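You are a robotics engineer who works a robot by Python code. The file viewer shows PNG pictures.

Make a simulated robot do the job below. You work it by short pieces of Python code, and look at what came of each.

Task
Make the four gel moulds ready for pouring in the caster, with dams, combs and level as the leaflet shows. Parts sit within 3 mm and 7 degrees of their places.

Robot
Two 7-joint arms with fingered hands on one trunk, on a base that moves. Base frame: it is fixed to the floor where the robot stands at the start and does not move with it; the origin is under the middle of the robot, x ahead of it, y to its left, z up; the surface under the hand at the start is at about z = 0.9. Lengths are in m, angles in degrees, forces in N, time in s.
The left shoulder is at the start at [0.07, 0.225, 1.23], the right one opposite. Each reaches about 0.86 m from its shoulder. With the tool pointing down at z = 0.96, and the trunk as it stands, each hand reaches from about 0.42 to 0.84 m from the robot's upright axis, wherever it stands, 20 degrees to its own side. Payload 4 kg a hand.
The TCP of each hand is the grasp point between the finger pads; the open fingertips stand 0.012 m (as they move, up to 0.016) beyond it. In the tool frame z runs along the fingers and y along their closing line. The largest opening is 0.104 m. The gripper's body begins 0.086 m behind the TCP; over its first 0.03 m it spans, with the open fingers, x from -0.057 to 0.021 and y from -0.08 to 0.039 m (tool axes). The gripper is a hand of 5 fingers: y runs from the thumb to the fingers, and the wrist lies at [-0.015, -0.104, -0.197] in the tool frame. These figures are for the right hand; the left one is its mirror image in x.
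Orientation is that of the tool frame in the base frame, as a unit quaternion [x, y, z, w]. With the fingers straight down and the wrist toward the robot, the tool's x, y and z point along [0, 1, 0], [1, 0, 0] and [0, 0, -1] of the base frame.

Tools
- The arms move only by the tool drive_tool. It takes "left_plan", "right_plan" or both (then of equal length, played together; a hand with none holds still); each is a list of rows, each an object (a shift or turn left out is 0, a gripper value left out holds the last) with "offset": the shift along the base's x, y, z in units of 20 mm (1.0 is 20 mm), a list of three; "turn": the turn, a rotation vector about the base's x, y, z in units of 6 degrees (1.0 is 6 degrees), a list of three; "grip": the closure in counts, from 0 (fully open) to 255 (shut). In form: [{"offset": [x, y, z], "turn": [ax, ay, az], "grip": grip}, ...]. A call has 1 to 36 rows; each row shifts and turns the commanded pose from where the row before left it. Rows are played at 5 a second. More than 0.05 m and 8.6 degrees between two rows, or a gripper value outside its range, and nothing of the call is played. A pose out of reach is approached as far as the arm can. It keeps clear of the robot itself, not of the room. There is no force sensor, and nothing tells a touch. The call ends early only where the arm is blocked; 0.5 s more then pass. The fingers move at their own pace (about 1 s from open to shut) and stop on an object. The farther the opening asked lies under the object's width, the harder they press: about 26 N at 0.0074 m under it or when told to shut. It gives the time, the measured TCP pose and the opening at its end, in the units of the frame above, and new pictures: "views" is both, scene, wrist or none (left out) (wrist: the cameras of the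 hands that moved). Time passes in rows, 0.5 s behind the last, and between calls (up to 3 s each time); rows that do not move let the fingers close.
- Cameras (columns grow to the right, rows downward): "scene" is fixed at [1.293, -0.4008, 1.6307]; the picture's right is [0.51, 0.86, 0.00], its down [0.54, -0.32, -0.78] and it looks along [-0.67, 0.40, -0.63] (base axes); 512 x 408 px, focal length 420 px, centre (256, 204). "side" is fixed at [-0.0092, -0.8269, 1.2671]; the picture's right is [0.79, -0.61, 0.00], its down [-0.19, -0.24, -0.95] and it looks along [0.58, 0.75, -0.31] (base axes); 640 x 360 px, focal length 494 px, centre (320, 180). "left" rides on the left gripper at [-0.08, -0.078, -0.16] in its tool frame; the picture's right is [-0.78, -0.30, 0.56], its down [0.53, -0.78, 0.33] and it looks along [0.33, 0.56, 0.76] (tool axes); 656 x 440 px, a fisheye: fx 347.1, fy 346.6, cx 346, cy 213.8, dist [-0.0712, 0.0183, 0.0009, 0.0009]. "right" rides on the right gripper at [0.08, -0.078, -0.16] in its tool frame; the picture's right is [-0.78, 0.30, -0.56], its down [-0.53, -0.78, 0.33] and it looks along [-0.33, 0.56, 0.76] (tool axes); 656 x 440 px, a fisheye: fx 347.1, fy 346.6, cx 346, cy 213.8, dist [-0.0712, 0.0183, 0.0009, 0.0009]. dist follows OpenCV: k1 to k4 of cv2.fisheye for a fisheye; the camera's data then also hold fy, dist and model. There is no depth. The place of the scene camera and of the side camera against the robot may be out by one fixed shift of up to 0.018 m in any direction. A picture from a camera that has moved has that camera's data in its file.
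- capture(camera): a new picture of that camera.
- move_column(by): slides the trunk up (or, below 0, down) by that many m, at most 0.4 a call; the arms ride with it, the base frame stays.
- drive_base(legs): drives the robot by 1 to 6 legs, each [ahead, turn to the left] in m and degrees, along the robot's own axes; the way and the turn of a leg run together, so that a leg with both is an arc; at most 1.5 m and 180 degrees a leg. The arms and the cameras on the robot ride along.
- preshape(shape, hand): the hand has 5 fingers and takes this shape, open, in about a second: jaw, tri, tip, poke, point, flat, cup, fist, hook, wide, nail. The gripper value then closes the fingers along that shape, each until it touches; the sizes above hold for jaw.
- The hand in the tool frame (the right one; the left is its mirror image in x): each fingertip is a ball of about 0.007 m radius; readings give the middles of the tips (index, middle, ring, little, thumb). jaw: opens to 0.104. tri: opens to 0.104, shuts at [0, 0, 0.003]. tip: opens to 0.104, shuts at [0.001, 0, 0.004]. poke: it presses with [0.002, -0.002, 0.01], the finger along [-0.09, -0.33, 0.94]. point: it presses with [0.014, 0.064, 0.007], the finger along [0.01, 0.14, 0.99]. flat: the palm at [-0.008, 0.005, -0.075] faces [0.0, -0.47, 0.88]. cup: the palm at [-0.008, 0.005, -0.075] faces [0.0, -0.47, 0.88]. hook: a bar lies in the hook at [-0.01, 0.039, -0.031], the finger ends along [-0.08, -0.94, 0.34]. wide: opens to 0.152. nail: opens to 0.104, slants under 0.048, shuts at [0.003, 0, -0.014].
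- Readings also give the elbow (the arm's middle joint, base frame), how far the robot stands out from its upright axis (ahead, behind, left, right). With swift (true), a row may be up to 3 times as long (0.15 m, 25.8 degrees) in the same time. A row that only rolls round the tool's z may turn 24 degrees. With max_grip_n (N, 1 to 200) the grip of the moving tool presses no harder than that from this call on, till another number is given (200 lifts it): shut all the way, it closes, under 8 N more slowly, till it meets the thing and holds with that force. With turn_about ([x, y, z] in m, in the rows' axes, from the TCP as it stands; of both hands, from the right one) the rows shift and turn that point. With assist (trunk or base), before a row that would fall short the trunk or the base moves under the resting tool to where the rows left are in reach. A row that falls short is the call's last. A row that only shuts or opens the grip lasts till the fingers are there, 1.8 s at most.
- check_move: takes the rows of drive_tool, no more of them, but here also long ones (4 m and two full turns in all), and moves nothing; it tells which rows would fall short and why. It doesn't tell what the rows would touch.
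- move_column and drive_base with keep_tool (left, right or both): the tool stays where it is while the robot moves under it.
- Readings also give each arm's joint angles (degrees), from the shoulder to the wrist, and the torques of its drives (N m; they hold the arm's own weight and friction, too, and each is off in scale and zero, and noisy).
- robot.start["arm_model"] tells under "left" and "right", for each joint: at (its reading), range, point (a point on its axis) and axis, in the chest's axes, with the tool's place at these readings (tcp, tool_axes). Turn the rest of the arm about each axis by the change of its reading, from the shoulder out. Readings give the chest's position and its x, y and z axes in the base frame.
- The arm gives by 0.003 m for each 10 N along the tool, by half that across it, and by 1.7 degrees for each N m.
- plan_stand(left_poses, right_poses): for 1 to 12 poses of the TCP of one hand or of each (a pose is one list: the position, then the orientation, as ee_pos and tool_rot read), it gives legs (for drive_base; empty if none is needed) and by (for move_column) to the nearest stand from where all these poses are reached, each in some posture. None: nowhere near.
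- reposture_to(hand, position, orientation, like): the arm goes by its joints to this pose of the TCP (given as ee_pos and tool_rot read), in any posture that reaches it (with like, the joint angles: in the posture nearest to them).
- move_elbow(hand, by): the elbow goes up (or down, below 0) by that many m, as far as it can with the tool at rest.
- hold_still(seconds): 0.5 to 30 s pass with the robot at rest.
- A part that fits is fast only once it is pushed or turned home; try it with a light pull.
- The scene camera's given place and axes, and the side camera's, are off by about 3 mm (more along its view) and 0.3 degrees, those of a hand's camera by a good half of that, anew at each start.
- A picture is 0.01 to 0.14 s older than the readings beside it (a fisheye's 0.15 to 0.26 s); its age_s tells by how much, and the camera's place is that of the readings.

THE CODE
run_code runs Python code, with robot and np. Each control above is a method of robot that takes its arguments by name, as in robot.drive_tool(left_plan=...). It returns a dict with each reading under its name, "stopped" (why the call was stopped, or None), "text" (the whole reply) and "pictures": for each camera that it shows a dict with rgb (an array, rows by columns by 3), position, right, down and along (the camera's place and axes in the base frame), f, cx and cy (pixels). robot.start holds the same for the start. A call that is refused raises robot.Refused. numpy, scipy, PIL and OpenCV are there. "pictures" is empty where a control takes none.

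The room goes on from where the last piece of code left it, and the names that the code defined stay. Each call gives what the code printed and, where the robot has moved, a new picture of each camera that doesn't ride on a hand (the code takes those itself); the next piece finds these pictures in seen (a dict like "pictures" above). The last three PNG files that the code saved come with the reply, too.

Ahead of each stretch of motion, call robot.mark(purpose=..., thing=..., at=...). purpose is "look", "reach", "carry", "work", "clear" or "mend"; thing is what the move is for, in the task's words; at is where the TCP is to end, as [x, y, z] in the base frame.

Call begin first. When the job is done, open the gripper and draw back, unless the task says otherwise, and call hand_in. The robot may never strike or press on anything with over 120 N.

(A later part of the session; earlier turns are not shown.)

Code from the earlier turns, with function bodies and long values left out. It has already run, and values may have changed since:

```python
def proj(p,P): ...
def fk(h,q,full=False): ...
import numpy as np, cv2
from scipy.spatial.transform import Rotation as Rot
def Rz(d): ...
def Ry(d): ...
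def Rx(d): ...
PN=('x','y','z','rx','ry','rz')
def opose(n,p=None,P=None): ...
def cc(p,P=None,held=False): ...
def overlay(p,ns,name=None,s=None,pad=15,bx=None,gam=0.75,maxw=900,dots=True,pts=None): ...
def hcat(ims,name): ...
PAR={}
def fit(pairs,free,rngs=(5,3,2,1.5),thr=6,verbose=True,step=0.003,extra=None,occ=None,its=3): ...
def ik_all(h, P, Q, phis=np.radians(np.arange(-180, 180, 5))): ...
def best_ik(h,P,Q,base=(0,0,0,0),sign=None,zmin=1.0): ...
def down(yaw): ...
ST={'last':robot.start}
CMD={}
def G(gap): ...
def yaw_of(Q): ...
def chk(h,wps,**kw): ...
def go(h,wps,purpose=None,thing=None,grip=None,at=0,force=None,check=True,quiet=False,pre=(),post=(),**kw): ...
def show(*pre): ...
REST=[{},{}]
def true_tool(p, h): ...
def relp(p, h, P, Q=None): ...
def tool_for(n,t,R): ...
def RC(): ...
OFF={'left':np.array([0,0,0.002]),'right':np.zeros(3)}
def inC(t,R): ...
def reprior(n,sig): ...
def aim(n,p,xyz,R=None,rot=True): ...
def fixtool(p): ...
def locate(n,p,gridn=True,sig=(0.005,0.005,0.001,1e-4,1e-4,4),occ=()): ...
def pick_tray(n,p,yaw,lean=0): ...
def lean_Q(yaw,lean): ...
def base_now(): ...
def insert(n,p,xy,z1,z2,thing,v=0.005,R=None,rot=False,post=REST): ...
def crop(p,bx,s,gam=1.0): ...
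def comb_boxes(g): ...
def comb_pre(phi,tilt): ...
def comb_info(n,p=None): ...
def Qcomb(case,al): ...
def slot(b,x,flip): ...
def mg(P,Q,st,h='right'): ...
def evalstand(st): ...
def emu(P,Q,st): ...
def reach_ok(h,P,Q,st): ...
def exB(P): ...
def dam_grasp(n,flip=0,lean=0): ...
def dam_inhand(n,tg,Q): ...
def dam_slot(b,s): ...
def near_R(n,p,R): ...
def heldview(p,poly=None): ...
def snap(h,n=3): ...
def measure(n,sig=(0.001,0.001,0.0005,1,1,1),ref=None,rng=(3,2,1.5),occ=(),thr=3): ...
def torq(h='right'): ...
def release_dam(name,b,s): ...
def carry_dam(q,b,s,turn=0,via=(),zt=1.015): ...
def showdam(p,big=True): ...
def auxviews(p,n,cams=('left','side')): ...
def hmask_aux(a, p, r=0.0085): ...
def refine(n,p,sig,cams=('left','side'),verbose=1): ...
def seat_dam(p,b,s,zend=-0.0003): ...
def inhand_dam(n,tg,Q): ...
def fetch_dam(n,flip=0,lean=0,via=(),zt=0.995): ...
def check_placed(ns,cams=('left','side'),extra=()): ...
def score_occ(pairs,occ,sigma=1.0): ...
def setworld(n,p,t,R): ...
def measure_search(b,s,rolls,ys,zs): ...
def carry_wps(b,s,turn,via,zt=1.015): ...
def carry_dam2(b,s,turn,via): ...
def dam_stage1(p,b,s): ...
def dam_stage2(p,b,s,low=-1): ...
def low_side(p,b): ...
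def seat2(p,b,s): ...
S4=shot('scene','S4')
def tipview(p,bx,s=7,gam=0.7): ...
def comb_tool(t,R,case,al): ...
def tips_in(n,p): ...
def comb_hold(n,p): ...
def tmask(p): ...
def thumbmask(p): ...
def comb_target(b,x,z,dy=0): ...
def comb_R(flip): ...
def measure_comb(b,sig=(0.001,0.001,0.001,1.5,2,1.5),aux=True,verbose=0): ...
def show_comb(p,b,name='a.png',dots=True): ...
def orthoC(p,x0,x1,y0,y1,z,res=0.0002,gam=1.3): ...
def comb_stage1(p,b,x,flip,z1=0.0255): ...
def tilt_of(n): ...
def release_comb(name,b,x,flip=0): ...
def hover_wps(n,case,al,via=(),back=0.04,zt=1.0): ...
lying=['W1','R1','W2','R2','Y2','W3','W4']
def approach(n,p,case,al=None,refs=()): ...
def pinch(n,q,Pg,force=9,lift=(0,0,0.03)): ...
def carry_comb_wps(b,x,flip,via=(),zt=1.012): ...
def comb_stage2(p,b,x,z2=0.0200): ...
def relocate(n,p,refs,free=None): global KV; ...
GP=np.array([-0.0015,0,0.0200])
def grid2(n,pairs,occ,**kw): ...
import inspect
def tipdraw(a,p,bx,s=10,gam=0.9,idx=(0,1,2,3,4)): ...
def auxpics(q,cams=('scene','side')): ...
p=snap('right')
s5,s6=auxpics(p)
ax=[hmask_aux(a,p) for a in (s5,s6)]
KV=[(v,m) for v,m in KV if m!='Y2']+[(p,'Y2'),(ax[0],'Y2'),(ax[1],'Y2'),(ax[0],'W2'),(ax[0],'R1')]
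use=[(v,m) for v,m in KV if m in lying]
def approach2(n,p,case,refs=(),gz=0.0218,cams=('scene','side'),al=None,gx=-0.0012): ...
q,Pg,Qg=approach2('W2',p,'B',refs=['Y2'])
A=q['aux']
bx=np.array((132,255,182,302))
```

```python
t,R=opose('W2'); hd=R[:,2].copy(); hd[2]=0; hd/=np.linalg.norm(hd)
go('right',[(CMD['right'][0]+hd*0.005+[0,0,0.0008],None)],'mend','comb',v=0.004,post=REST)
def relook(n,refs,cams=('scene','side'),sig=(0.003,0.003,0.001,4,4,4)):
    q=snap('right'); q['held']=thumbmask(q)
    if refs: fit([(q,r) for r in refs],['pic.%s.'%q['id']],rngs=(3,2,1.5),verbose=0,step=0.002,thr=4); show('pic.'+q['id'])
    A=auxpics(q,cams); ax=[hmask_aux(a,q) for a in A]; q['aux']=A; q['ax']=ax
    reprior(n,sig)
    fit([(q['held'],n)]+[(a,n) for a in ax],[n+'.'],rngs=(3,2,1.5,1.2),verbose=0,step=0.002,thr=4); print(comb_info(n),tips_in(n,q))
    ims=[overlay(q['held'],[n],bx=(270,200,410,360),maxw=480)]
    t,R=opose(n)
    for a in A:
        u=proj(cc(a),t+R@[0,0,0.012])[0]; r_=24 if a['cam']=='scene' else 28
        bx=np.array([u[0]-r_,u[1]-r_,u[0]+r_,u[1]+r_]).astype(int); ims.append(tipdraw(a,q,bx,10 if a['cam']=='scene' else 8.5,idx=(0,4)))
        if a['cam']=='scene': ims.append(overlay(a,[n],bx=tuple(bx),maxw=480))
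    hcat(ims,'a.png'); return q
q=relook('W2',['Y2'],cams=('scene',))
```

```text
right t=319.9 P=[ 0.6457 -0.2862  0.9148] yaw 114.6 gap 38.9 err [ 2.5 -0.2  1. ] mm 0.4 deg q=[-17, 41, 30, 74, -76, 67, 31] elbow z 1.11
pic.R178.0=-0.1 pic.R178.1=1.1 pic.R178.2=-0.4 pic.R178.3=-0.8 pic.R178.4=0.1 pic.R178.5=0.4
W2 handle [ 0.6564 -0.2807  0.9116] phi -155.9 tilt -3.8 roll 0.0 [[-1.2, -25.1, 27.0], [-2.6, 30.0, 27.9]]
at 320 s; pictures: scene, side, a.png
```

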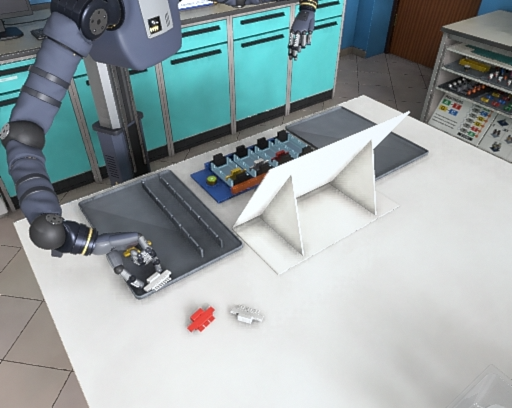

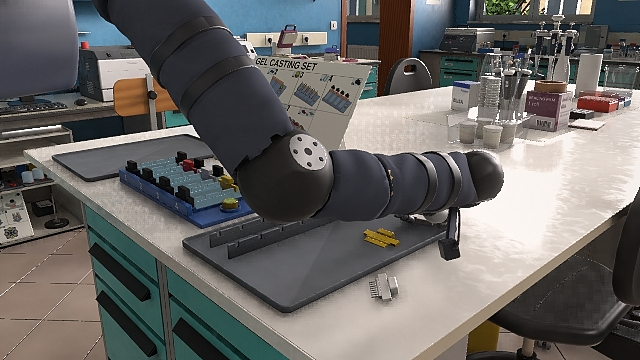

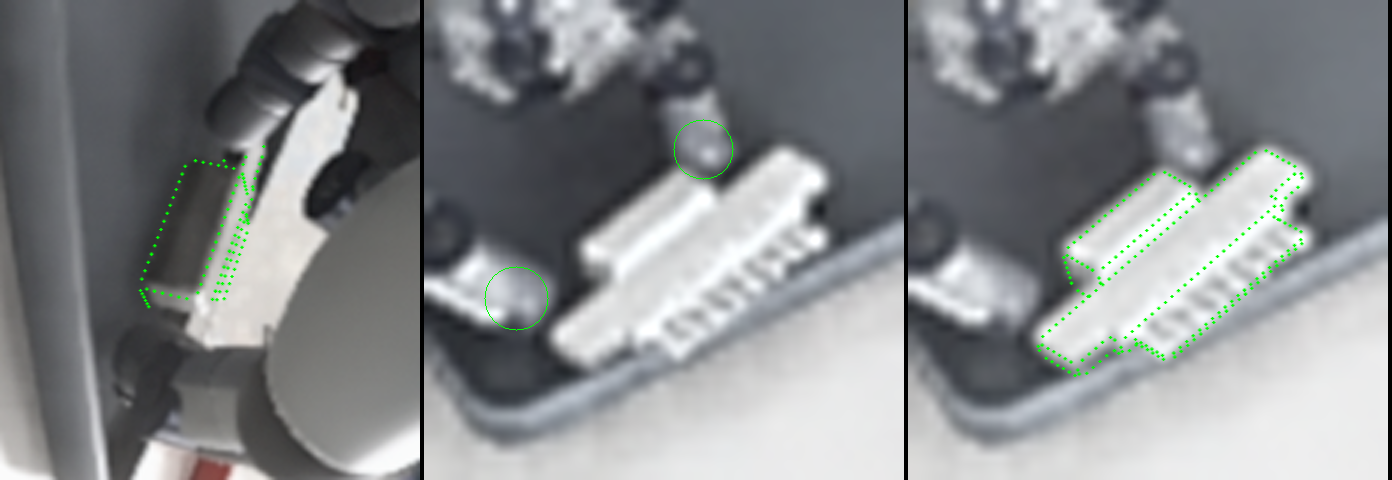

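```python
t,R=opose('W2'); Pm,Qm=true_tool(q,'right')
Pg=Pm+R@[0.0008,-0.002,-0.0057]
p=pinch('W2',q,Pg)
```

```text
right t=321.6 P=[ 0.6489 -0.2831  0.915 ] yaw 114.6 gap 27.7 err [ 1.3 -1.2  1.6] mm 0.4 deg q=[-16, 41, 29, 73, -76, 67, 31] elbow z 1.11
[[-0.0006, 0.0195, 0.0039], [0.0, -0.0216, 0.0035]]
right t=323.1 P=[ 0.6495 -0.2828  0.945 ] yaw 114.4 gap 27.1 err [ 1.9 -0.9  1.6] mm 0.5 deg q=[-18, 43, 31, 78, -76, 67, 36] elbow z 1.12
R180/KH n69 m0.34
KH.x=-13.8(0.8) KH.y=-0.5(0.8) KH.z=20.2(1.5) KH.rx=-1.0(2.1) KH.ry=-2.1(0.9) KH.rz=1.0(0.8)
[[0.2, -19.4, 21.7], [-1.3, 20.1, 21.5]] KH handle [ 0.6562 -0.2812  0.9415] phi -154.8 tilt -1.7 roll 1.1
at 323 s; pictures: scene, side, a.png
```

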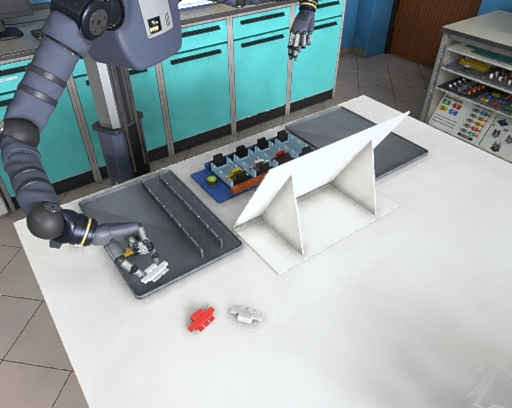

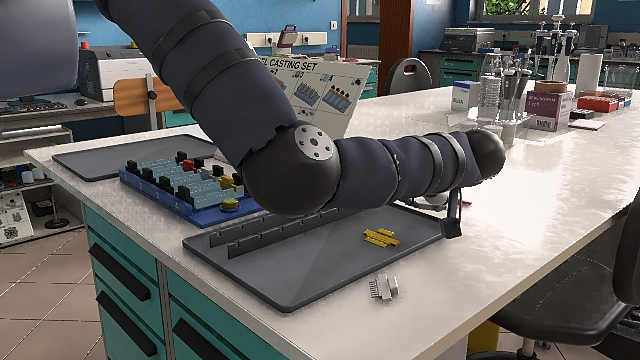

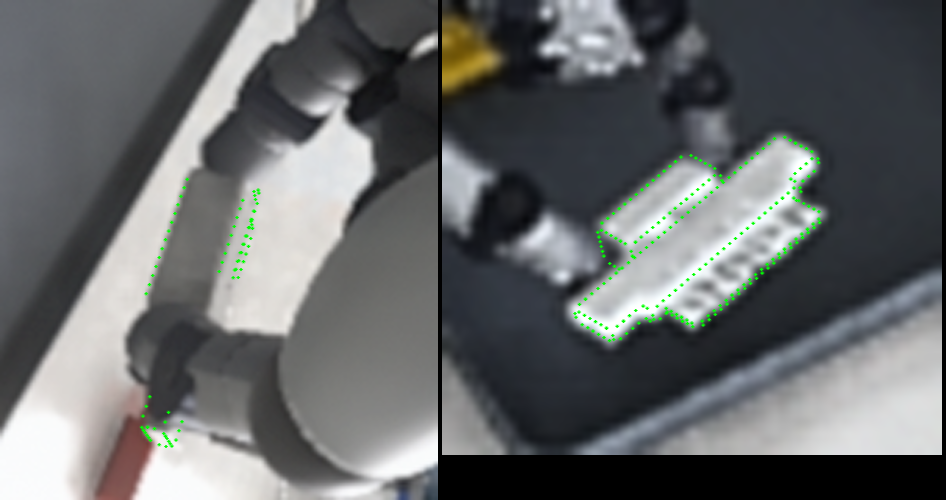

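```python
lying.remove('W2')
OFF['right']=np.array([0.0017,-0.0005,0.0017])
go('right',carry_comb_wps(0,1,1),'carry','comb',post=REST,blend=1.0)
p=measure_comb(0,sig=(0.002,0.002,0.002,3,5,2)); show_comb(p,0)
print(np.array(comb_target(0,1,0.036))*1000)
```

```text
[0.412 0.293 0.969] 94 [-0.66 -0.06 -0.75]
right t=328.0 P=[0.4124 0.2936 0.9703] yaw 94.2 gap 27.1 err [0.6 0.6 0.9] mm 0.2 deg q=[51, -2, -34, 38, -102, 79, 148] elbow z 1.16
R182 in C [ 35.5 121.1  35.8] [  -0.2     1.13 -179.01] | pic [1.0, 1.3, -0.4, -1.2, 1.5, -0.1]
refined [ 35.6 120.8  36.4] [   0.48    0.99 -178.65] tips [[0.0, -19.5, 21.3], [-0.5, 20.0, 20.8]]
[ 34.68326031 120.18674504  36.        ]
at 328 s; pictures: scene, side, a.png
```

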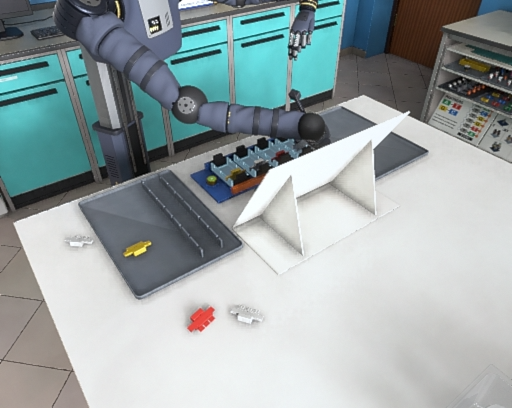

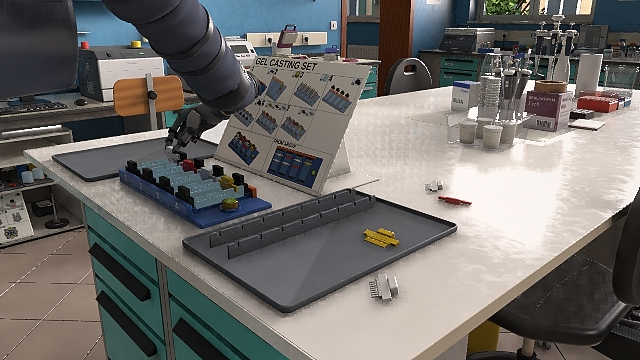

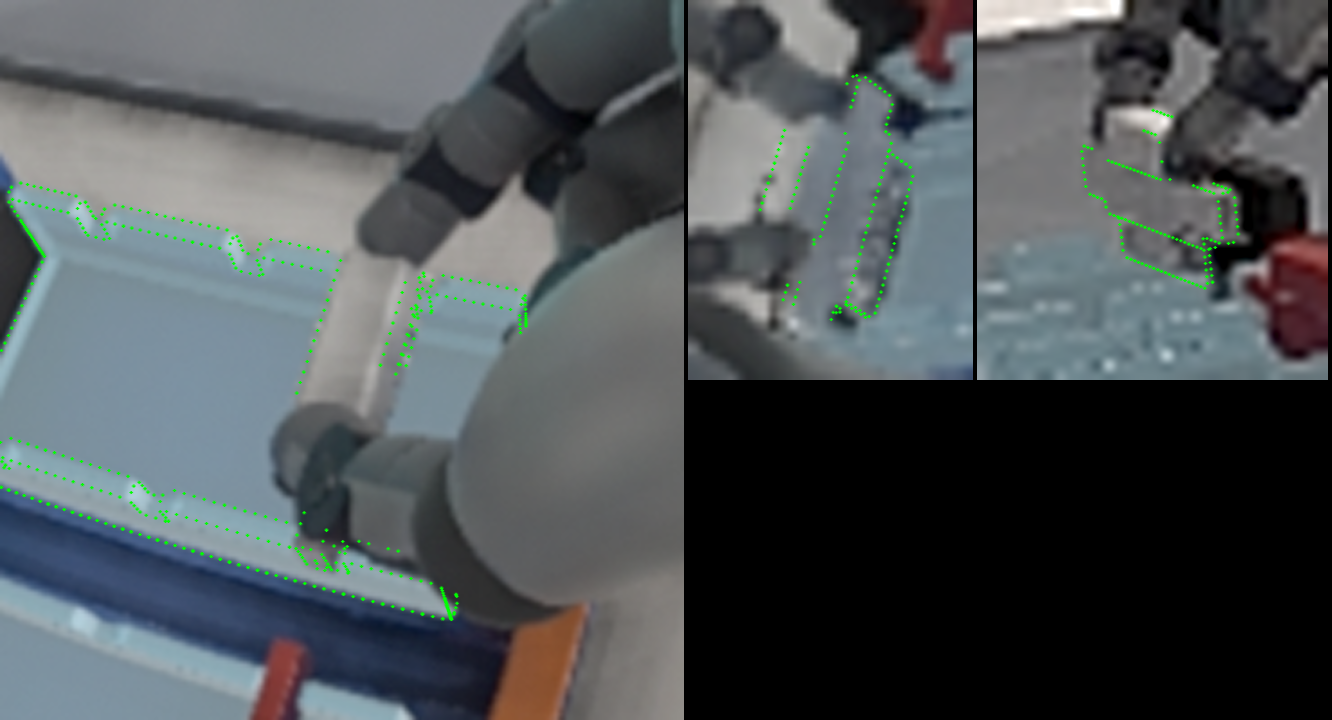

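```python
a_=aim('KH',p,comb_target(0,1,0.020),comb_R(1)); r_=chk('right',[a_])
if 'every row is in reach' in r_['text']:
    p=comb_stage1(p,0,1,1); show_comb(p,0)
```

```text
1 rows: every row is in reach
right fingertips at the last pose, as now bent (base frame): [[0.408, 0.311, 0.951], [0.459, 0.292, 0.991], [0.475, 0.29, 0.985], [0.487, 0.29, 0.98], [0.411, 0.271, 0.952]]
right t=329.7 P=[0.4125 0.2924 0.9599] yaw 93.0 gap 27.1 err [1.1 0.4 1.4] mm 0.1 deg q=[51, -2, -33, 36, -101, 78, 147] elbow z 1.15
torques [17.27 -2.8   2.63  5.18  0.74  0.11 -0.1 ]
R185 in C [ 34.9 119.5  24.9] [   0.19    0.88 -179.85] | pic [-0.5, -0.1, 0.0, 0.4, 0.6, 0.6]
refined [ 35.1 119.2  25.7] [   0.26    0.98 -179.75] tips [[0.1, -20.0, 20.6], [-0.2, 19.6, 20.1]]
at 330 s; pictures: scene, side, a.png
```

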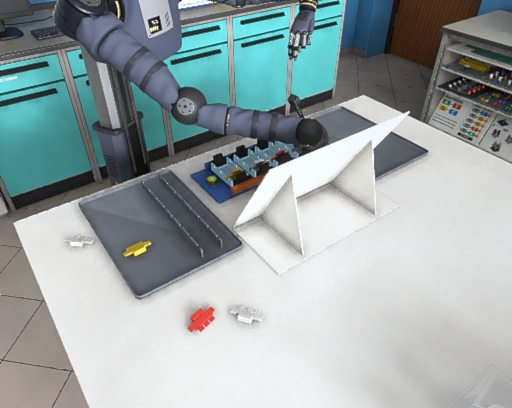

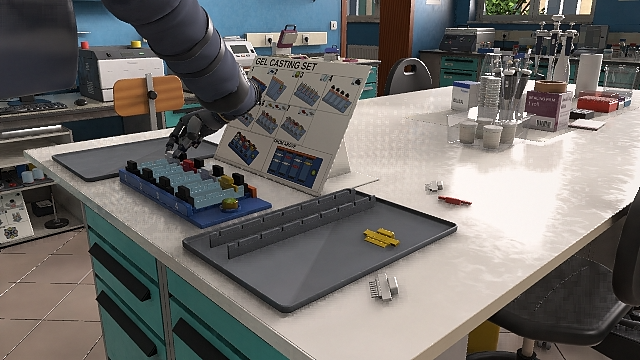

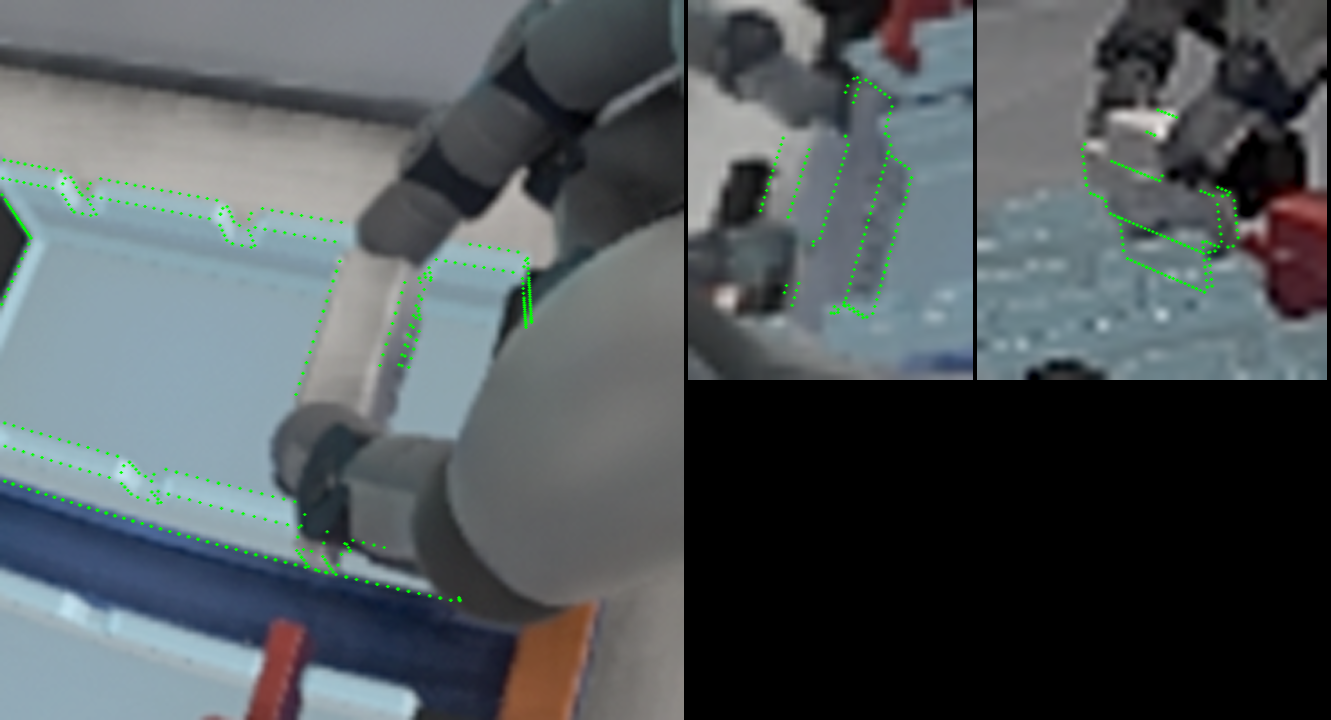

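```python
p=comb_stage2(p,0,1); show_comb(p,0)
```

```text
right t=331.2 P=[0.4114 0.2935 0.9531] yaw 93.0 gap 27.0 err [0.5 0.6 0.3] mm 0.1 deg q=[51, -2, -36, 34, -98, 76, 146] elbow z 1.16
torques [16.43 -3.76  2.11  4.76  0.59  0.13 -0.07]
R188 in C [ 35.1 120.5  20.5] [   0.42    1.85 -179.74] | pic [-0.2, -0.2, -0.7, -0.0, 0.5, 0.7]
refined [ 35.1 120.6  20.6] [   0.03    2.04 -179.74] tips [[0.3, -20.0, 20.5], [-0.1, 19.5, 20.1]]
at 331 s; pictures: scene, side, a.png
```

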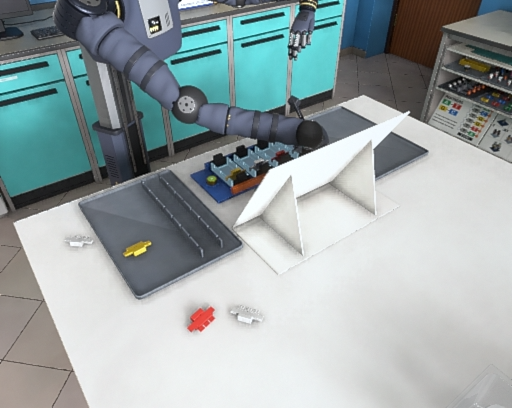

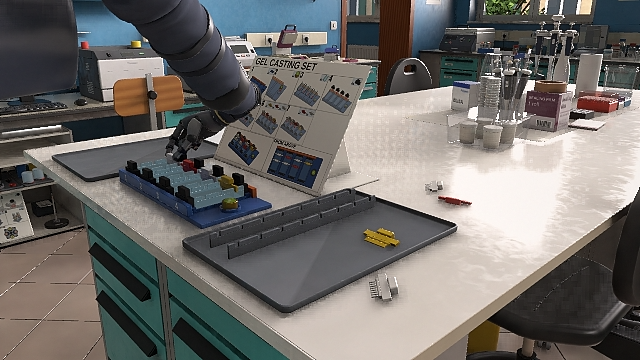

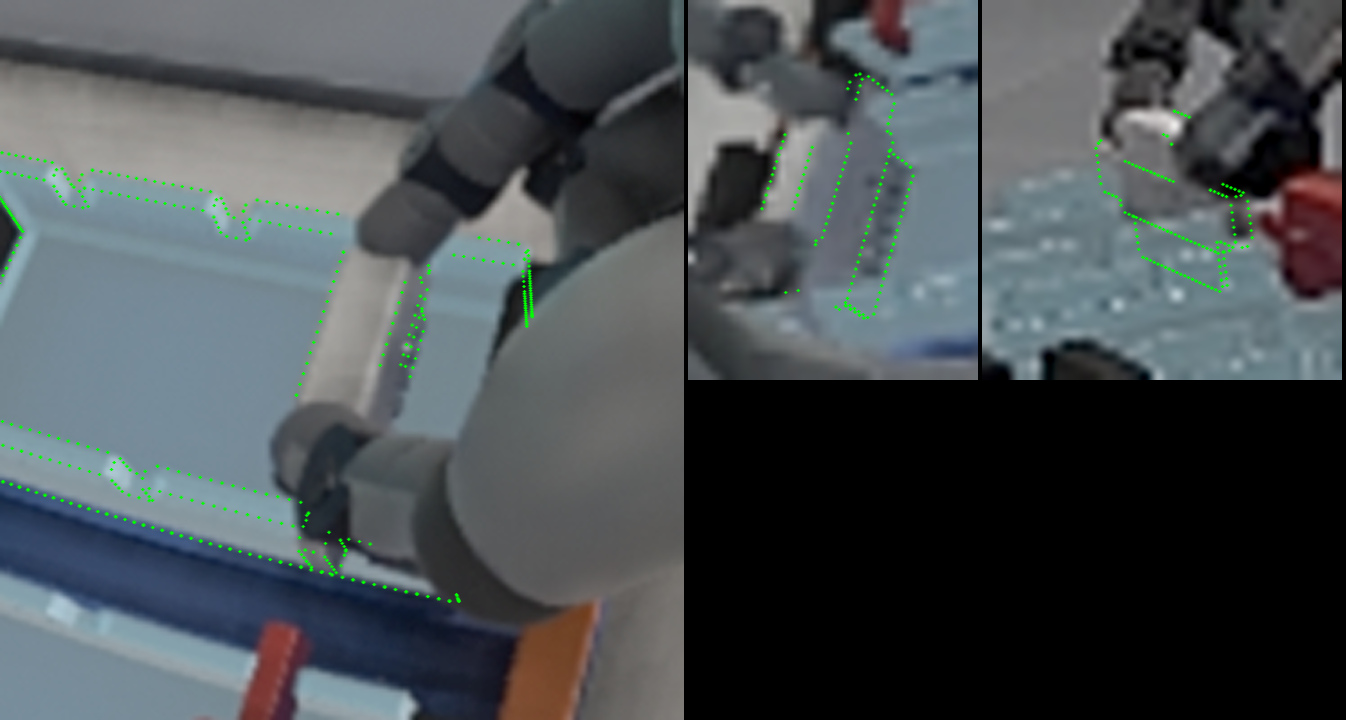

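```python
import time
print(base_now())
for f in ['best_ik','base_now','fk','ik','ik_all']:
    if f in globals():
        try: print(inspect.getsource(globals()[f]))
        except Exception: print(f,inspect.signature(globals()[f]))
am=robot.start['arm_model']['right']; print(np.round(am['point'],3), np.round(am['axis'],2), am['at'], am['tcp'])
print({k:round(v,4) for k,v in PAR.items() if k.startswith('d.')})
print(inC(*opose('N1')),inC(*opose('F1')))
t0=time.time(); Pg,Qg=comb_tool(*opose('W1'),'A',50); print(best_ik('right',Pg,Qg,(0.0,-0.25,60,0.0)),time.time()-t0)
c=cc(S4)
def ray_z(c,u,v,z):
    d=c['along']+np.array(c['right'])*(u-c['cx'])/c['f']+np.array(c['down'])*(v-c['cy'])/c['f']; return c['position']+d*(z-c['position'][2])/d[2]
for uv in [(0,213),(90,182),(150,160),(240,130),(335,97)]: print(uv,ray_z(c,*uv,0).round(2))
for uv in [(15,222),(85,405),(362,96)]: print(uv,ray_z(c,*uv,0.902).round(3))
```

```text
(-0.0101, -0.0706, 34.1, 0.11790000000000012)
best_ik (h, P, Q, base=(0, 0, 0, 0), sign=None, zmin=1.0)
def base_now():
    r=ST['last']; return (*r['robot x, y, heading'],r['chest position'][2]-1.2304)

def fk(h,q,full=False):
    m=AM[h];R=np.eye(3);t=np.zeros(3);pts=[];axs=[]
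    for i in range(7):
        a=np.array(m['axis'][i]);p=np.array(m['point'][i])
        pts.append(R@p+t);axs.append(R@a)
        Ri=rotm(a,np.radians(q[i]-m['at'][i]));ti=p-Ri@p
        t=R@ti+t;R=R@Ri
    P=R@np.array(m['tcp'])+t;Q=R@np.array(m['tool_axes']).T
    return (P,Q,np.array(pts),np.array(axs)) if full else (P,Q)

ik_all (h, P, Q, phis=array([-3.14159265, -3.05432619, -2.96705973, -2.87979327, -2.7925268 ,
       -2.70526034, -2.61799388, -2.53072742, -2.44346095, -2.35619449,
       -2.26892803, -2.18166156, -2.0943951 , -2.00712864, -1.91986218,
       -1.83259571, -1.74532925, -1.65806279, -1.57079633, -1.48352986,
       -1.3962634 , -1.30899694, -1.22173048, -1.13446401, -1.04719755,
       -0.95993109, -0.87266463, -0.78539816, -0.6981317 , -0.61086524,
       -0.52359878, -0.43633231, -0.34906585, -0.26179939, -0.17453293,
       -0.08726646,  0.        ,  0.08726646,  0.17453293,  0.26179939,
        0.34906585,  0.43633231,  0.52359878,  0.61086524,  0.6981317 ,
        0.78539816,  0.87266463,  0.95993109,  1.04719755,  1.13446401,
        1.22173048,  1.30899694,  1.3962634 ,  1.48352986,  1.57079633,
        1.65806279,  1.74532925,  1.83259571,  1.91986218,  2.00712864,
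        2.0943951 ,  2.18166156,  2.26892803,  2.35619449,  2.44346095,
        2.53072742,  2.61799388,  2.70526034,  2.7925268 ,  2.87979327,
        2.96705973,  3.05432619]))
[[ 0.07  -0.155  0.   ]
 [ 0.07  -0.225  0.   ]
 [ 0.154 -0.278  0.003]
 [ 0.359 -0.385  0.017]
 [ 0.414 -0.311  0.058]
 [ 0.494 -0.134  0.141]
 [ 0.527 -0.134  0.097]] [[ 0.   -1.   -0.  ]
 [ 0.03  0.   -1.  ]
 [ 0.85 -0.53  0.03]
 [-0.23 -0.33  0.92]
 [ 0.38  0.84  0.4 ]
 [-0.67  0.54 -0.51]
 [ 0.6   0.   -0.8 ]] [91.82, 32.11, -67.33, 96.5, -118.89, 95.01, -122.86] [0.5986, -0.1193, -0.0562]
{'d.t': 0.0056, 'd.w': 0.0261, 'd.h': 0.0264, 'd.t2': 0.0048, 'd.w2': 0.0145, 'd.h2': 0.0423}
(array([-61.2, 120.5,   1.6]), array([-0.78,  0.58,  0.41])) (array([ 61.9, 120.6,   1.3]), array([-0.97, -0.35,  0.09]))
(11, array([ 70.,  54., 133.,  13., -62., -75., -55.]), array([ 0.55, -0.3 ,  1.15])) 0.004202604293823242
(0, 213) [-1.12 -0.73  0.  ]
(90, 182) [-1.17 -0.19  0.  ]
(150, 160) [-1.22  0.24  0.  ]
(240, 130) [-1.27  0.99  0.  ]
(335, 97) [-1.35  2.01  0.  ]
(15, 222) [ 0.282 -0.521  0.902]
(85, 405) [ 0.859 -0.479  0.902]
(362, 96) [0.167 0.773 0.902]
at 331 s; pictures: none, as the robot has not moved
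```

```python
poses={'W1A50':comb_tool(*opose('W1'),'A',50),'R1B33':comb_tool(*opose('R1'),'B',33),'W4A48':comb_tool(*opose('W4'),'A',48),
 'm1A':comb_tool(*slot(0,0,0),'A',50),'m2A':comb_tool(*slot(1,0,0),'A',50),'m3B':comb_tool(*slot(2,0,1),'B',33)}
print(list(poses))
def mg(P,Q,b,sign=None):
    try:
        r=best_ik('right',P,Q,b,sign); return r[0] if r and r[0] is not None else -99
    except Exception as e: return -99
for y in (-0.071,-0.15,-0.23,-0.31):
    x=-0.0165-0.089*y
    for hd in (34,50,65,80):
        print('y',y,'hd',hd,' | '.join('dz%.2f '%dz+str([int(mg(*poses[k],(x,y,hd,dz))) for k in poses]) for dz in (-0.06,0.02,0.118)))
```

```text
['W1A50', 'R1B33', 'W4A48', 'm1A', 'm2A', 'm3B']
y -0.071 hd 34 dz-0.06 [-99, 61, 30, 30, 18, 42] | dz0.02 [-99, 53, 36, 31, 24, 47] | dz0.12 [-99, 31, 52, 30, 36, 57]
y -0.071 hd 50 dz-0.06 [-99, 44, 29, 22, 6, 29] | dz0.02 [-99, 53, 35, 27, 13, 33] | dz0.12 [-99, 38, 36, 38, 25, 44]
y -0.071 hd 65 dz-0.06 [-99, 38, 6, 10, -5, 20] | dz0.02 [-99, 40, 11, 16, 3, 24] | dz0.12 [-99, 30, 24, 28, 17, 35]
y -0.071 hd 80 dz-0.06 [-99, 18, 4, -2, -15, 15] | dz0.02 [-99, 23, 11, 6, -6, 20] | dz0.12 [-99, -99, 11, 19, 10, 31]
y -0.15 hd 34 dz-0.06 [-99, 70, 32, 19, 30, 54] | dz0.02 [-99, 62, 35, 19, 31, 53] | dz0.12 [-99, 45, 50, 17, 30, 50]
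y -0.15 hd 50 dz-0.06 [-99, 47, 27, 34, 21, 38] | dz0.02 [-99, 53, 34, 33, 27, 43] | dz0.12 [-99, 53, 43, 35, 38, 53]
y -0.15 hd 65 dz-0.06 [-99, 32, 17, 25, 9, 27] | dz0.02 [-99, 44, 19, 26, 16, 32] | dz0.12 [-99, 52, 28, 40, 28, 42]
y -0.15 hd 80 dz-0.06 [-99, 23, 4, 13, -2, 20] | dz0.02 [-99, 30, 13, 19, 5, 25] | dz0.12 [-99, 35, 23, 31, 19, 35]
y -0.23 hd 34 dz-0.06 [-99, 68, 23, 5, 19, 42] | dz0.02 [-99, 67, 29, 4, 19, 40] | dz0.12 [-99, 51, 41, 0, 17, 35]
y -0.23 hd 50 dz-0.06 [20, 55, 24, 27, 34, 51] | dz0.02 [-99, 58, 31, 26, 33, 56] | dz0.12 [-99, 62, 43, 23, 35, 59]
y -0.23 hd 65 dz-0.06 [33, 32, 28, 33, 25, 38] | dz0.02 [10, 44, 35, 34, 26, 42] | dz0.12 [-99, 56, 37, 39, 39, 52]
y -0.23 hd 80 dz-0.06 [26, 33, 7, 27, 13, 28] | dz0.02 [-99, 40, 13, 27, 19, 33] | dz0.12 [-99, 40, 26, 41, 31, 43]
y -0.31 hd 34 dz-0.06 [-99, 67, 14, -17, 5, 25] | dz0.02 [-99, 68, 21, -99, 4, 23] | dz0.12 [-99, 52, 34, -99, 0, 12]
y -0.31 hd 50 dz-0.06 [22, 56, 13, 13, 27, 53] | dz0.02 [-99, 63, 20, 11, 26, 51] | dz0.12 [-99, 65, 33, 3, 22, 46]
y -0.31 hd 65 dz-0.06 [39, 37, 18, 36, 33, 52] | dz0.02 [25, 49, 25, 34, 34, 56] | dz0.12 [-99, 60, 37, 30, 39, 66]
y -0.31 hd 80 dz-0.06 [39, 33, 17, 32, 27, 40] | dz0.02 [24, 39, 19, 36, 27, 44] | dz0.12 [-99, 55, 29, 42, 41, 54]
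at 331 s; pictures: none, as the robot has not moved
```

```python
def showik(k,b,P=None,Q=None):
    if P is None: P,Q=poses[k]
    out=[]
    for s in (1,-1):
        try:
            r=best_ik('right',P,Q,b,s); out.append('%3d %s e%s'%(r[0],r[1].astype(int).tolist(),r[2].tolist()))
        except Exception as e: out.append('none')
    print(k,*out,sep='  ')
for b in (base_now(),(0.009,-0.29,65,-0.04),(0.009,-0.29,75,-0.02)):
    print(b)
    for k in poses: showik(k,b)
r=ik_all('right',np.array([0.5,-0.2,-0.2]),down(0)); print(type(r), np.shape(r[0]) if isinstance(r,tuple) else np.shape(r))
```

```text
(-0.0101, -0.0706, 34.1, 0.11790000000000012)
W1A50  none  none
R1B33   31 [36, 33, 49, 33, -133, 82, 24] e[0.42, -0.28, 1.14]   21 [28, 43, 10, 33, 89, -70, -151] e[0.41, -0.33, 1.15]
W4A48   52 [17, 95, -94, 77, 20, 56, 69] e[0.36, -0.49, 1.36]   26 [-40, 40, 47, 77, 102, -86, -59] e[0.18, -0.48, 1.15]
m1A    7 [17, -2, -55, 93, 152, 61, 165] e[0.25, -0.13, 1.04]   30 [47, 7, -90, 93, -12, -72, 19] e[0.39, -0.1, 1.12]
m2A    8 [8, 8, -52, 108, 153, 61, 162] e[0.24, -0.21, 1.02]   36 [38, 20, -85, 108, -17, -74, 15] e[0.39, -0.18, 1.1]
m3B   30 [79, 37, -117, 87, -36, 34, 138] e[0.5, -0.22, 1.29]   57 [45, 38, -66, 87, 100, -58, -21] e[0.44, -0.26, 1.16]
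(0.009, -0.29, 65, -0.04)
W1A50   32 [78, 80, -110, 38, -12, 53, 140] e[0.56, -0.39, 1.17]   36 [29, 58, 29, 38, 70, -78, -25] e[0.54, -0.36, 1.05]
R1B33   37 [48, 110, -90, 89, 20, 24, 11] e[0.5, -0.52, 1.25]   34 [-32, 48, 55, 89, 90, -59, -103] e[0.43, -0.52, 1.01]
W4A48   22 [141, 59, 87, 122, 74, 86, 29] e[0.55, -0.36, 1.31]   22 [-8, 124, -109, 122, -116, -69, -144] e[0.51, -0.43, 1.36]
m1A   24 [100, 9, -122, 84, -140, 71, -131] e[0.41, -0.04, 1.24]   37 [88, 14, -104, 84, 29, -78, 37] e[0.44, -0.06, 1.17]
m2A   20 [104, 18, -124, 104, -144, 78, -123] e[0.45, -0.08, 1.26]   31 [97, 22, -116, 104, 31, -83, 50] e[0.47, -0.08, 1.22]
m3B   11 [112, 51, -136, 95, -24, 28, 156] e[0.55, -0.24, 1.26]   49 [45, 48, -39, 95, 91, -66, 9] e[0.53, -0.27, 1.04]
(0.009, -0.29, 75, -0.02)
W1A50   33 [-32, 89, -15, 35, 6, 56, 129] e[0.57, -0.36, 1.19]   33 [9, 61, 58, 35, 67, -81, -31] e[0.54, -0.33, 1.07]
R1B33   35 [131, 60, 112, 86, 102, 77, -24] e[0.56, -0.25, 1.3]   29 [-37, 37, 71, 86, 90, -64, -110] e[0.41, -0.48, 1.01]
W4A48   25 [-18, 108, -120, 114, 74, 90, 28] e[0.56, -0.35, 1.29]   20 [-18, 108, -120, 114, -106, -90, -152] e[0.56, -0.35, 1.29]
m1A   20 [100, 23, -126, 94, -144, 75, -125] e[0.43, -0.01, 1.25]   34 [90, 28, -111, 94, 28, -81, 46] e[0.45, -0.03, 1.2]
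m2A   16 [104, 30, -129, 112, -148, 83, -117] e[0.47, -0.04, 1.27]   28 [96, 35, -119, 112, 28, -87, 55] e[0.48, -0.05, 1.23]
m3B   17 [-49, 129, 9, 102, 23, 24, 114] e[0.53, -0.18, 1.33]   42 [20, 53, -11, 102, 87, -70, 8] e[0.52, -0.26, 1.03]
<class 'tuple'> (288, 7)
at 331 s; pictures: none, as the robot has not moved
```

```python
def fkw(q,b):
    P,Q,pts,axs=fk('right',q,True); R=Rz(b[2]); o=np.array([b[0],b[1],1.2304+b[3]]); return o+R@P,R@Q,o+pts@R.T
HP=np.array([[0,0.03,0.005],[0,-0.03,0.005],[-0.05,0.02,-0.05],[0.02,0.06,-0.05],[0,-0.06,-0.06],[0.08,-0.078,-0.16],[-0.015,-0.104,-0.197]]); HR=np.array([.008,.008,.012,.012,.015,.03,.05])
LA,LB,LC=np.array([0.588,-0.048,0.902]),np.array([0.553,0.369,0.902]),np.array([0.729,-0.035,1.174])
def dleaf(X):
    e1=LB-LA; e2=LC-LA; a=np.clip((X-LA)@e1/(e1@e1),0,1); c=np.clip((X-LA)@e2/(e2@e2),0,1); return np.linalg.norm(X-(LA+a*e1+c*e2))
def sweep(q0,q1,b,n=11,pr=True):
    out=[]
    for s in np.linspace(0,1,n):
        q=q0+(q1-q0)*s; P,Q,pts=fkw(q,b); X=P+HP@Q.T
        dl=min(min(dleaf(x)-r for x,r in zip(X,HR)),min(dleaf(pts[3]+(pts[5]-pts[3])*u)-0.055 for u in np.linspace(0,1,5))); zl=(X[:,2]-HR).min()
        out.append((P,Q))
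        if pr: print('%.1f'%s,P.round(3),'z-axis',Q[:,2].round(2),'leaf %.3f low %.3f elbow'%(dl,zl),pts[3].round(2))
    return out
def qnow(): return np.array([v for k,v in ST['last'].items() if 'right' in k and 'joint' in k and 'torq' not in k][0],float)
print([k for k in ST['last'].keys()]); print(qnow())
b=base_now()
def sols(P,Q,b):
    R=Rz(b[2]); o=np.array([b[0],b[1],1.2304+b[3]]); r=ik_all('right',R.T@(P-o),R.T@Q); return r
def near_ik(P,Q,b,like):
    r=sols(P,Q,b); qs=r[0]; rg=np.array(robot.start['arm_model']['right']['range']); ok=((qs>rg[:,0]+3)&(qs<rg[:,1]-3)).all(1); qs=qs[ok]
    return qs[np.argmin(np.linalg.norm(qs-like,axis=1))]
Pc,Qc=CMD['right']; q0=near_ik(Pc+[0,0,0.06],Qc,b,qnow()); print(q0.round())
Pg,Qg=comb_tool(*opose('W4'),'A',48); q1=near_ik(Pg+[0.008,-0.006,0.07],Qg,b,np.array([17,95,-94,77,20,56,69.])); print(q1.round())
_=sweep(q0,q1,b)
Ps,Qs=comb_tool(*slot(1,0,0),'A',48); q2=near_ik(Ps+[0,0,0.06],Qs,b,np.array([38,20,-85,108,-17,-74,15.])); print(q2.round())
_=sweep(q1,q2,b)
```

```text
['stopped', 'text', 'time_s', 'left_ee_pos', 'left_tool_rot', 'left_finger_gap', 'left_shape', 'left_fingertips', 'left_joint angles', 'left_joint torques', 'left_elbow', 'right_ee_pos', 'right_tool_rot', 'right_finger_gap', 'right_shape', 'right_fingertips', 'right_joint angles', 'right_joint torques', 'right_elbow', "right joints allow a turn about the tool's z of", 'trunk travel left (down, up)', 'robot x, y, heading', 'stands out', 'chest position', 'chest axes', 'pictures']
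[ 51.4  -1.5 -36.1  34.1 -98.2  76.5 145.5]
[ 51.   1. -36.  48. -99.  80. 157.]
[ 20. 106. -92.  84.  14.  58.  76.]
0.0 [0.411 0.293 1.013] z-axis [-0.68 -0.04 -0.74] leaf 0.065 low 1.001 elbow [ 0.39 -0.07  1.15]
0.1 [0.444 0.232 0.981] z-axis [-0.67 -0.   -0.74] leaf 0.024 low 0.967 elbow [ 0.41 -0.12  1.14]
0.2 [0.466 0.166 0.952] z-axis [-0.67  0.03 -0.74] leaf -0.005 low 0.938 elbow [ 0.43 -0.18  1.14]
0.3 [0.48  0.095 0.93 ] z-axis [-0.67  0.06 -0.74] leaf -0.023 low 0.914 elbow [ 0.43 -0.24  1.14]
0.4 [0.486 0.022 0.914] z-axis [-0.68  0.1  -0.73] leaf 0.007 low 0.898 elbow [ 0.43 -0.3   1.16]
0.5 [ 0.486 -0.052  0.906] z-axis [-0.68  0.15 -0.72] leaf 0.019 low 0.889 elbow [ 0.42 -0.36  1.18]
0.6 [ 0.483 -0.125  0.906] z-axis [-0.67  0.2  -0.72] leaf 0.063 low 0.889 elbow [ 0.41 -0.4   1.22]
0.7 [ 0.477 -0.198  0.913] z-axis [-0.64  0.26 -0.73] leaf 0.133 low 0.898 elbow [ 0.4  -0.44  1.26]
0.8 [ 0.472 -0.269  0.929] z-axis [-0.58  0.31 -0.76] leaf 0.197 low 0.914 elbow [ 0.38 -0.47  1.31]
0.9 [ 0.466 -0.34   0.952] z-axis [-0.5   0.33 -0.8 ] leaf 0.266 low 0.939 elbow [ 0.36 -0.49  1.36]
1.0 [ 0.459 -0.41   0.984] z-axis [-0.39  0.31 -0.87] leaf 0.340 low 0.972 elbow [ 0.33 -0.5   1.41]
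[ 42.  20. -81. 116.  -9. -81.  10.]
0.0 [ 0.459 -0.41   0.984] z-axis [-0.39  0.31 -0.87] leaf 0.340 low 0.972 elbow [ 0.33 -0.5   1.41]
0.1 [ 0.464 -0.353  0.915] z-axis [-0.33  0.24 -0.91] leaf 0.268 low 0.902 elbow [ 0.35 -0.5   1.37]
0.2 [ 0.467 -0.286  0.862] z-axis [-0.25  0.17 -0.95] leaf 0.199 low 0.848 elbow [ 0.37 -0.48  1.32]
0.3 [ 0.467 -0.213  0.826] z-axis [-0.14  0.12 -0.98] leaf 0.146 low 0.811 elbow [ 0.38 -0.46  1.28]
0.4 [ 0.464 -0.137  0.807] z-axis [-0.01  0.08 -1.  ] leaf 0.107 low 0.792 elbow [ 0.4  -0.44  1.24]
0.5 [ 0.459 -0.06   0.806] z-axis [ 0.13  0.06 -0.99] leaf 0.080 low 0.791 elbow [ 0.41 -0.4   1.21]
0.6 [0.452 0.014 0.823] z-axis [ 0.28  0.06 -0.96] leaf 0.084 low 0.808 elbow [ 0.41 -0.36  1.18]
0.7 [0.44  0.081 0.855] z-axis [ 0.42  0.07 -0.9 ] leaf 0.102 low 0.841 elbow [ 0.42 -0.32  1.15]
0.8 [0.424 0.137 0.9  ] z-axis [ 0.55  0.08 -0.83] leaf 0.137 low 0.887 elbow [ 0.42 -0.27  1.13]
0.9 [0.404 0.18  0.956] z-axis [ 0.66  0.08 -0.75] leaf 0.160 low 0.943 elbow [ 0.41 -0.22  1.12]
1.0 [0.379 0.208 1.016] z-axis [ 0.74  0.07 -0.67] leaf 0.205 low 1.004 elbow [ 0.41 -0.18  1.12]
at 331 s; pictures: none, as the robot has not moved
```

```python
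for al in (42,48):
    Pg,Qg=comb_tool(*opose('W4'),'A',al); Ps,Qs=comb_tool(*slot(1,0,0),'A',al)
    w1=hover_wps('W4','A',al)
    print(al,yaw_of(Qg),np.degrees(np.arccos(-Qg[2,2])))
    r_=chk('right',w1+[(Pg,Qg)])
    r_=chk('right',w1+[(Pg,Qg),(Pg+[0,0,0.1],Qg),((Ps[0],Ps[1],1.02),Qs),(Ps,Qs)])
    showik('pick',b,Pg,Qg); showik('place',b,Ps,Qs)
```

```text
42 51.51530255618882 35.81258592313337
24 rows: every row is in reach
right fingertips at the last pose, as now bent (base frame): [[0.462, -0.388, 0.911], [0.484, -0.433, 0.956], [0.495, -0.445, 0.952], [0.504, -0.454, 0.949], [0.438, -0.42, 0.911]]
36 rows: every row is in reach
right fingertips at the last pose, as now bent (base frame): [[0.38, 0.227, 0.953], [0.348, 0.203, 1.006], [0.356, 0.201, 1.021], [0.362, 0.2, 1.033], [0.384, 0.187, 0.954]]
pick   51 [16, 92, -93, 70, 18, 64, 75] e[0.36, -0.49, 1.34]   27 [-39, 45, 42, 70, 108, -87, -59] e[0.2, -0.49, 1.16]
place    2 [4, 2, -42, 110, 162, 62, 149] e[0.2, -0.2, 1.02]   34 [31, 19, -72, 110, -10, -70, 5] e[0.36, -0.2, 1.08]
48 51.51530255618882 29.81258990788719
24 rows: every row is in reach
right fingertips at the last pose, as now bent (base frame): [[0.462, -0.387, 0.911], [0.48, -0.429, 0.961], [0.491, -0.442, 0.958], [0.501, -0.451, 0.956], [0.438, -0.419, 0.911]]
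36 rows: right hand would fall short: row 29, 31, 32, 33, 34, 35 (row 29: joint 4 at its end (1 is at the shoulder); short by 0.048 m and 7.0 degrees; another posture of the arm reaches the last pose; with assist the robot looks for a place from which the rows are in reach)
right fingertips at the last pose, as now bent (base frame): [[0.381, 0.227, 0.953], [0.343, 0.203, 1.003], [0.349, 0.2, 1.018], [0.354, 0.2, 1.031], [0.384, 0.187, 0.954]]
pick   52 [17, 95, -94, 77, 20, 56, 69] e[0.36, -0.49, 1.36]   26 [-40, 40, 47, 77, 102, -86, -59] e[0.18, -0.48, 1.15]
place    8 [9, 8, -52, 109, 156, 62, 161] e[0.24, -0.21, 1.02]   35 [34, 20, -80, 109, -16, -72, 10] e[0.38, -0.19, 1.09]
at 331 s; pictures: scene, side
```

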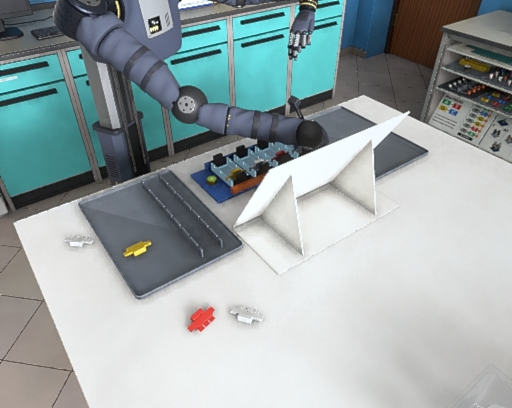

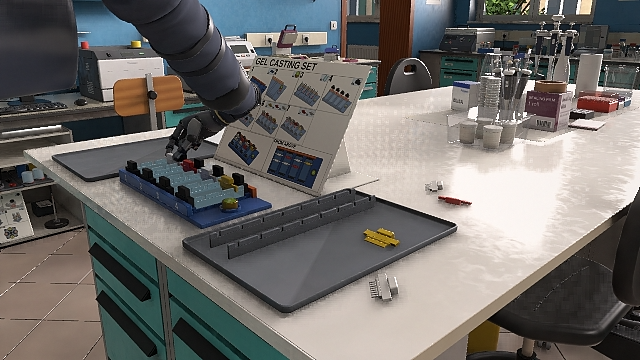

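```python
import io,contextlib
def qchk(wps,**kw):
    with contextlib.redirect_stdout(io.StringIO()): r=chk('right',wps,**kw)
    return r['text'].split('\n')[0][:170]
for al in (44,48):
  for bay in (1,0):
    Pg,Qg=comb_tool(*opose('W4'),'A',al); Ps,Qs=comb_tool(*slot(bay,0,0),'A',al)
    w1=hover_wps('W4','A',al)
    for via in ([],[((0.50,-0.12,1.01),slerp(Qg,Qs,0.4) if 'slerp' in globals() and False else Rot.from_rotvec(Rot.from_matrix(Qs@Qg.T).as_rotvec()*0.35).as_matrix()@Qg)]):
        base_w=w1+[(Pg,Qg),(Pg+[0,0,0.09],Qg)]+via+[((Ps[0],Ps[1],1.012),Qs),(Ps,Qs)]
        print(al,bay,len(via),qchk(base_w))
        print('     probe',[qchk(base_w+[(Ps,Rr_@Qs)])[:12] for Rr_ in (Rz(20),Rz(-20),Ry(12),Ry(-12),Rx(15),Rx(-15))])
```

```text
44 1 0 every row is in reach
     probe ['every row is', 'every row is', 'every row is', 'every row is', 'every row is', 'every row is']
44 1 1 right hand would fall short: row 32, 33, 34, 35 (row 32: joint 5, 7 at its end (1 is at the shoulder); short by 0.049 m and 8.0 degrees; another posture of the arm reache
     probe ['right hand w', 'right hand w', 'right hand w', 'right hand w', 'right hand w', 'right hand w']
44 0 0 every row is in reach
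     probe ['every row is', 'every row is', 'every row is', 'every row is', 'every row is', 'every row is']
44 0 1 right hand would fall short: row 31, 32, 33, 34, 35, 36 (row 31: joint 5, 7 at its end (1 is at the shoulder); short by 0.043 m and 5.0 degrees; another posture of the ar
     probe ['right hand w', 'right hand w', 'right hand w', 'right hand w', 'right hand w', 'right hand w']
48 1 0 every row is in reach
     probe ['every row is', 'every row is', 'every row is', 'every row is', 'every row is', 'every row is']
48 1 1 right hand would fall short: row 31, 32, 33, 34, 35 (row 31: joint 5, 7 at its end (1 is at the shoulder); short by 0.026 m and 4.0 degrees; another posture of the arm re
     probe ['right hand w', 'right hand w', 'right hand w', 'right hand w', 'right hand w', 'right hand w']
48 0 0 every row is in reach
     probe ['every row is', 'every row is', 'every row is', 'every row is', 'every row is', 'every row is']
48 0 1 right hand would fall short: row 30, 31, 32, 33, 34, 35, 36 (row 30: joint 5, 7 at its end (1 is at the shoulder); short by 0.023 m and 3.0 degrees; another posture of th
     probe ['right hand w', 'right hand w', 'right hand w', 'right hand w', 'right hand w', 'right hand w']
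at 331 s; pictures: scene, side
```

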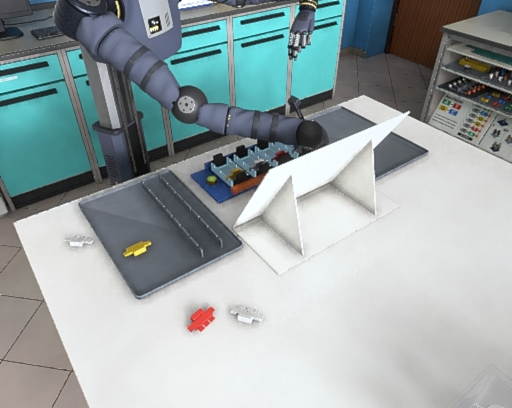

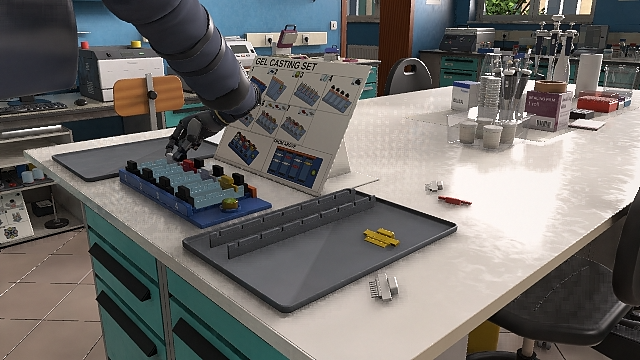

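```python
OFF['right']=np.array([0.0015,-0.0003,0.001])
release_comb('K1f',0,1)
go('right',hover_wps('W4','A',46),'reach','comb',grip=G(0.039),at=4,post=REST)
p=snap('right'); relocate('W4',p,['Y2'])
hcat([overlay(p,['W4'],maxw=600,pad=30),crop(p,(0,0,656,440),1,0.8)],'a.png')
V=check_placed(['K1f'])
hcat([overlay(v,['K1f'],maxw=500,pad=20) for v in V],'b.png')
```

```text
right t=332.7 P=[0.4112 0.2934 0.953 ] yaw 93.0 gap 40.6 err [0.3 0.5 0.2] mm 0.1 deg q=[51, -2, -36, 34, -98, 76, 146] elbow z 1.16
right t=338.2 P=[ 0.4612 -0.4126  0.9541] yaw 51.3 gap 39.7 err [ 1.5 -0.5  0.8] mm 0.3 deg q=[-45, 46, 48, 76, -70, 86, 124] elbow z 1.19
pic.R191.0=-0.0 pic.R191.1=0.9 pic.R191.2=-0.6 pic.R191.3=-1.1 pic.R191.4=-0.4 pic.R191.5=-0.7
W4 handle [ 0.4487 -0.4021  0.909 ] phi -38.5 tilt 12.0 roll 0.1 [[-37.5, 27.0, 40.7], [-38.6, -28.1, 41.4]]
K1f [ 35.6 120.8  20.9] [-0.9  -0.27  0.85]
at 338 s; pictures: scene, side, a.png, b.png
```

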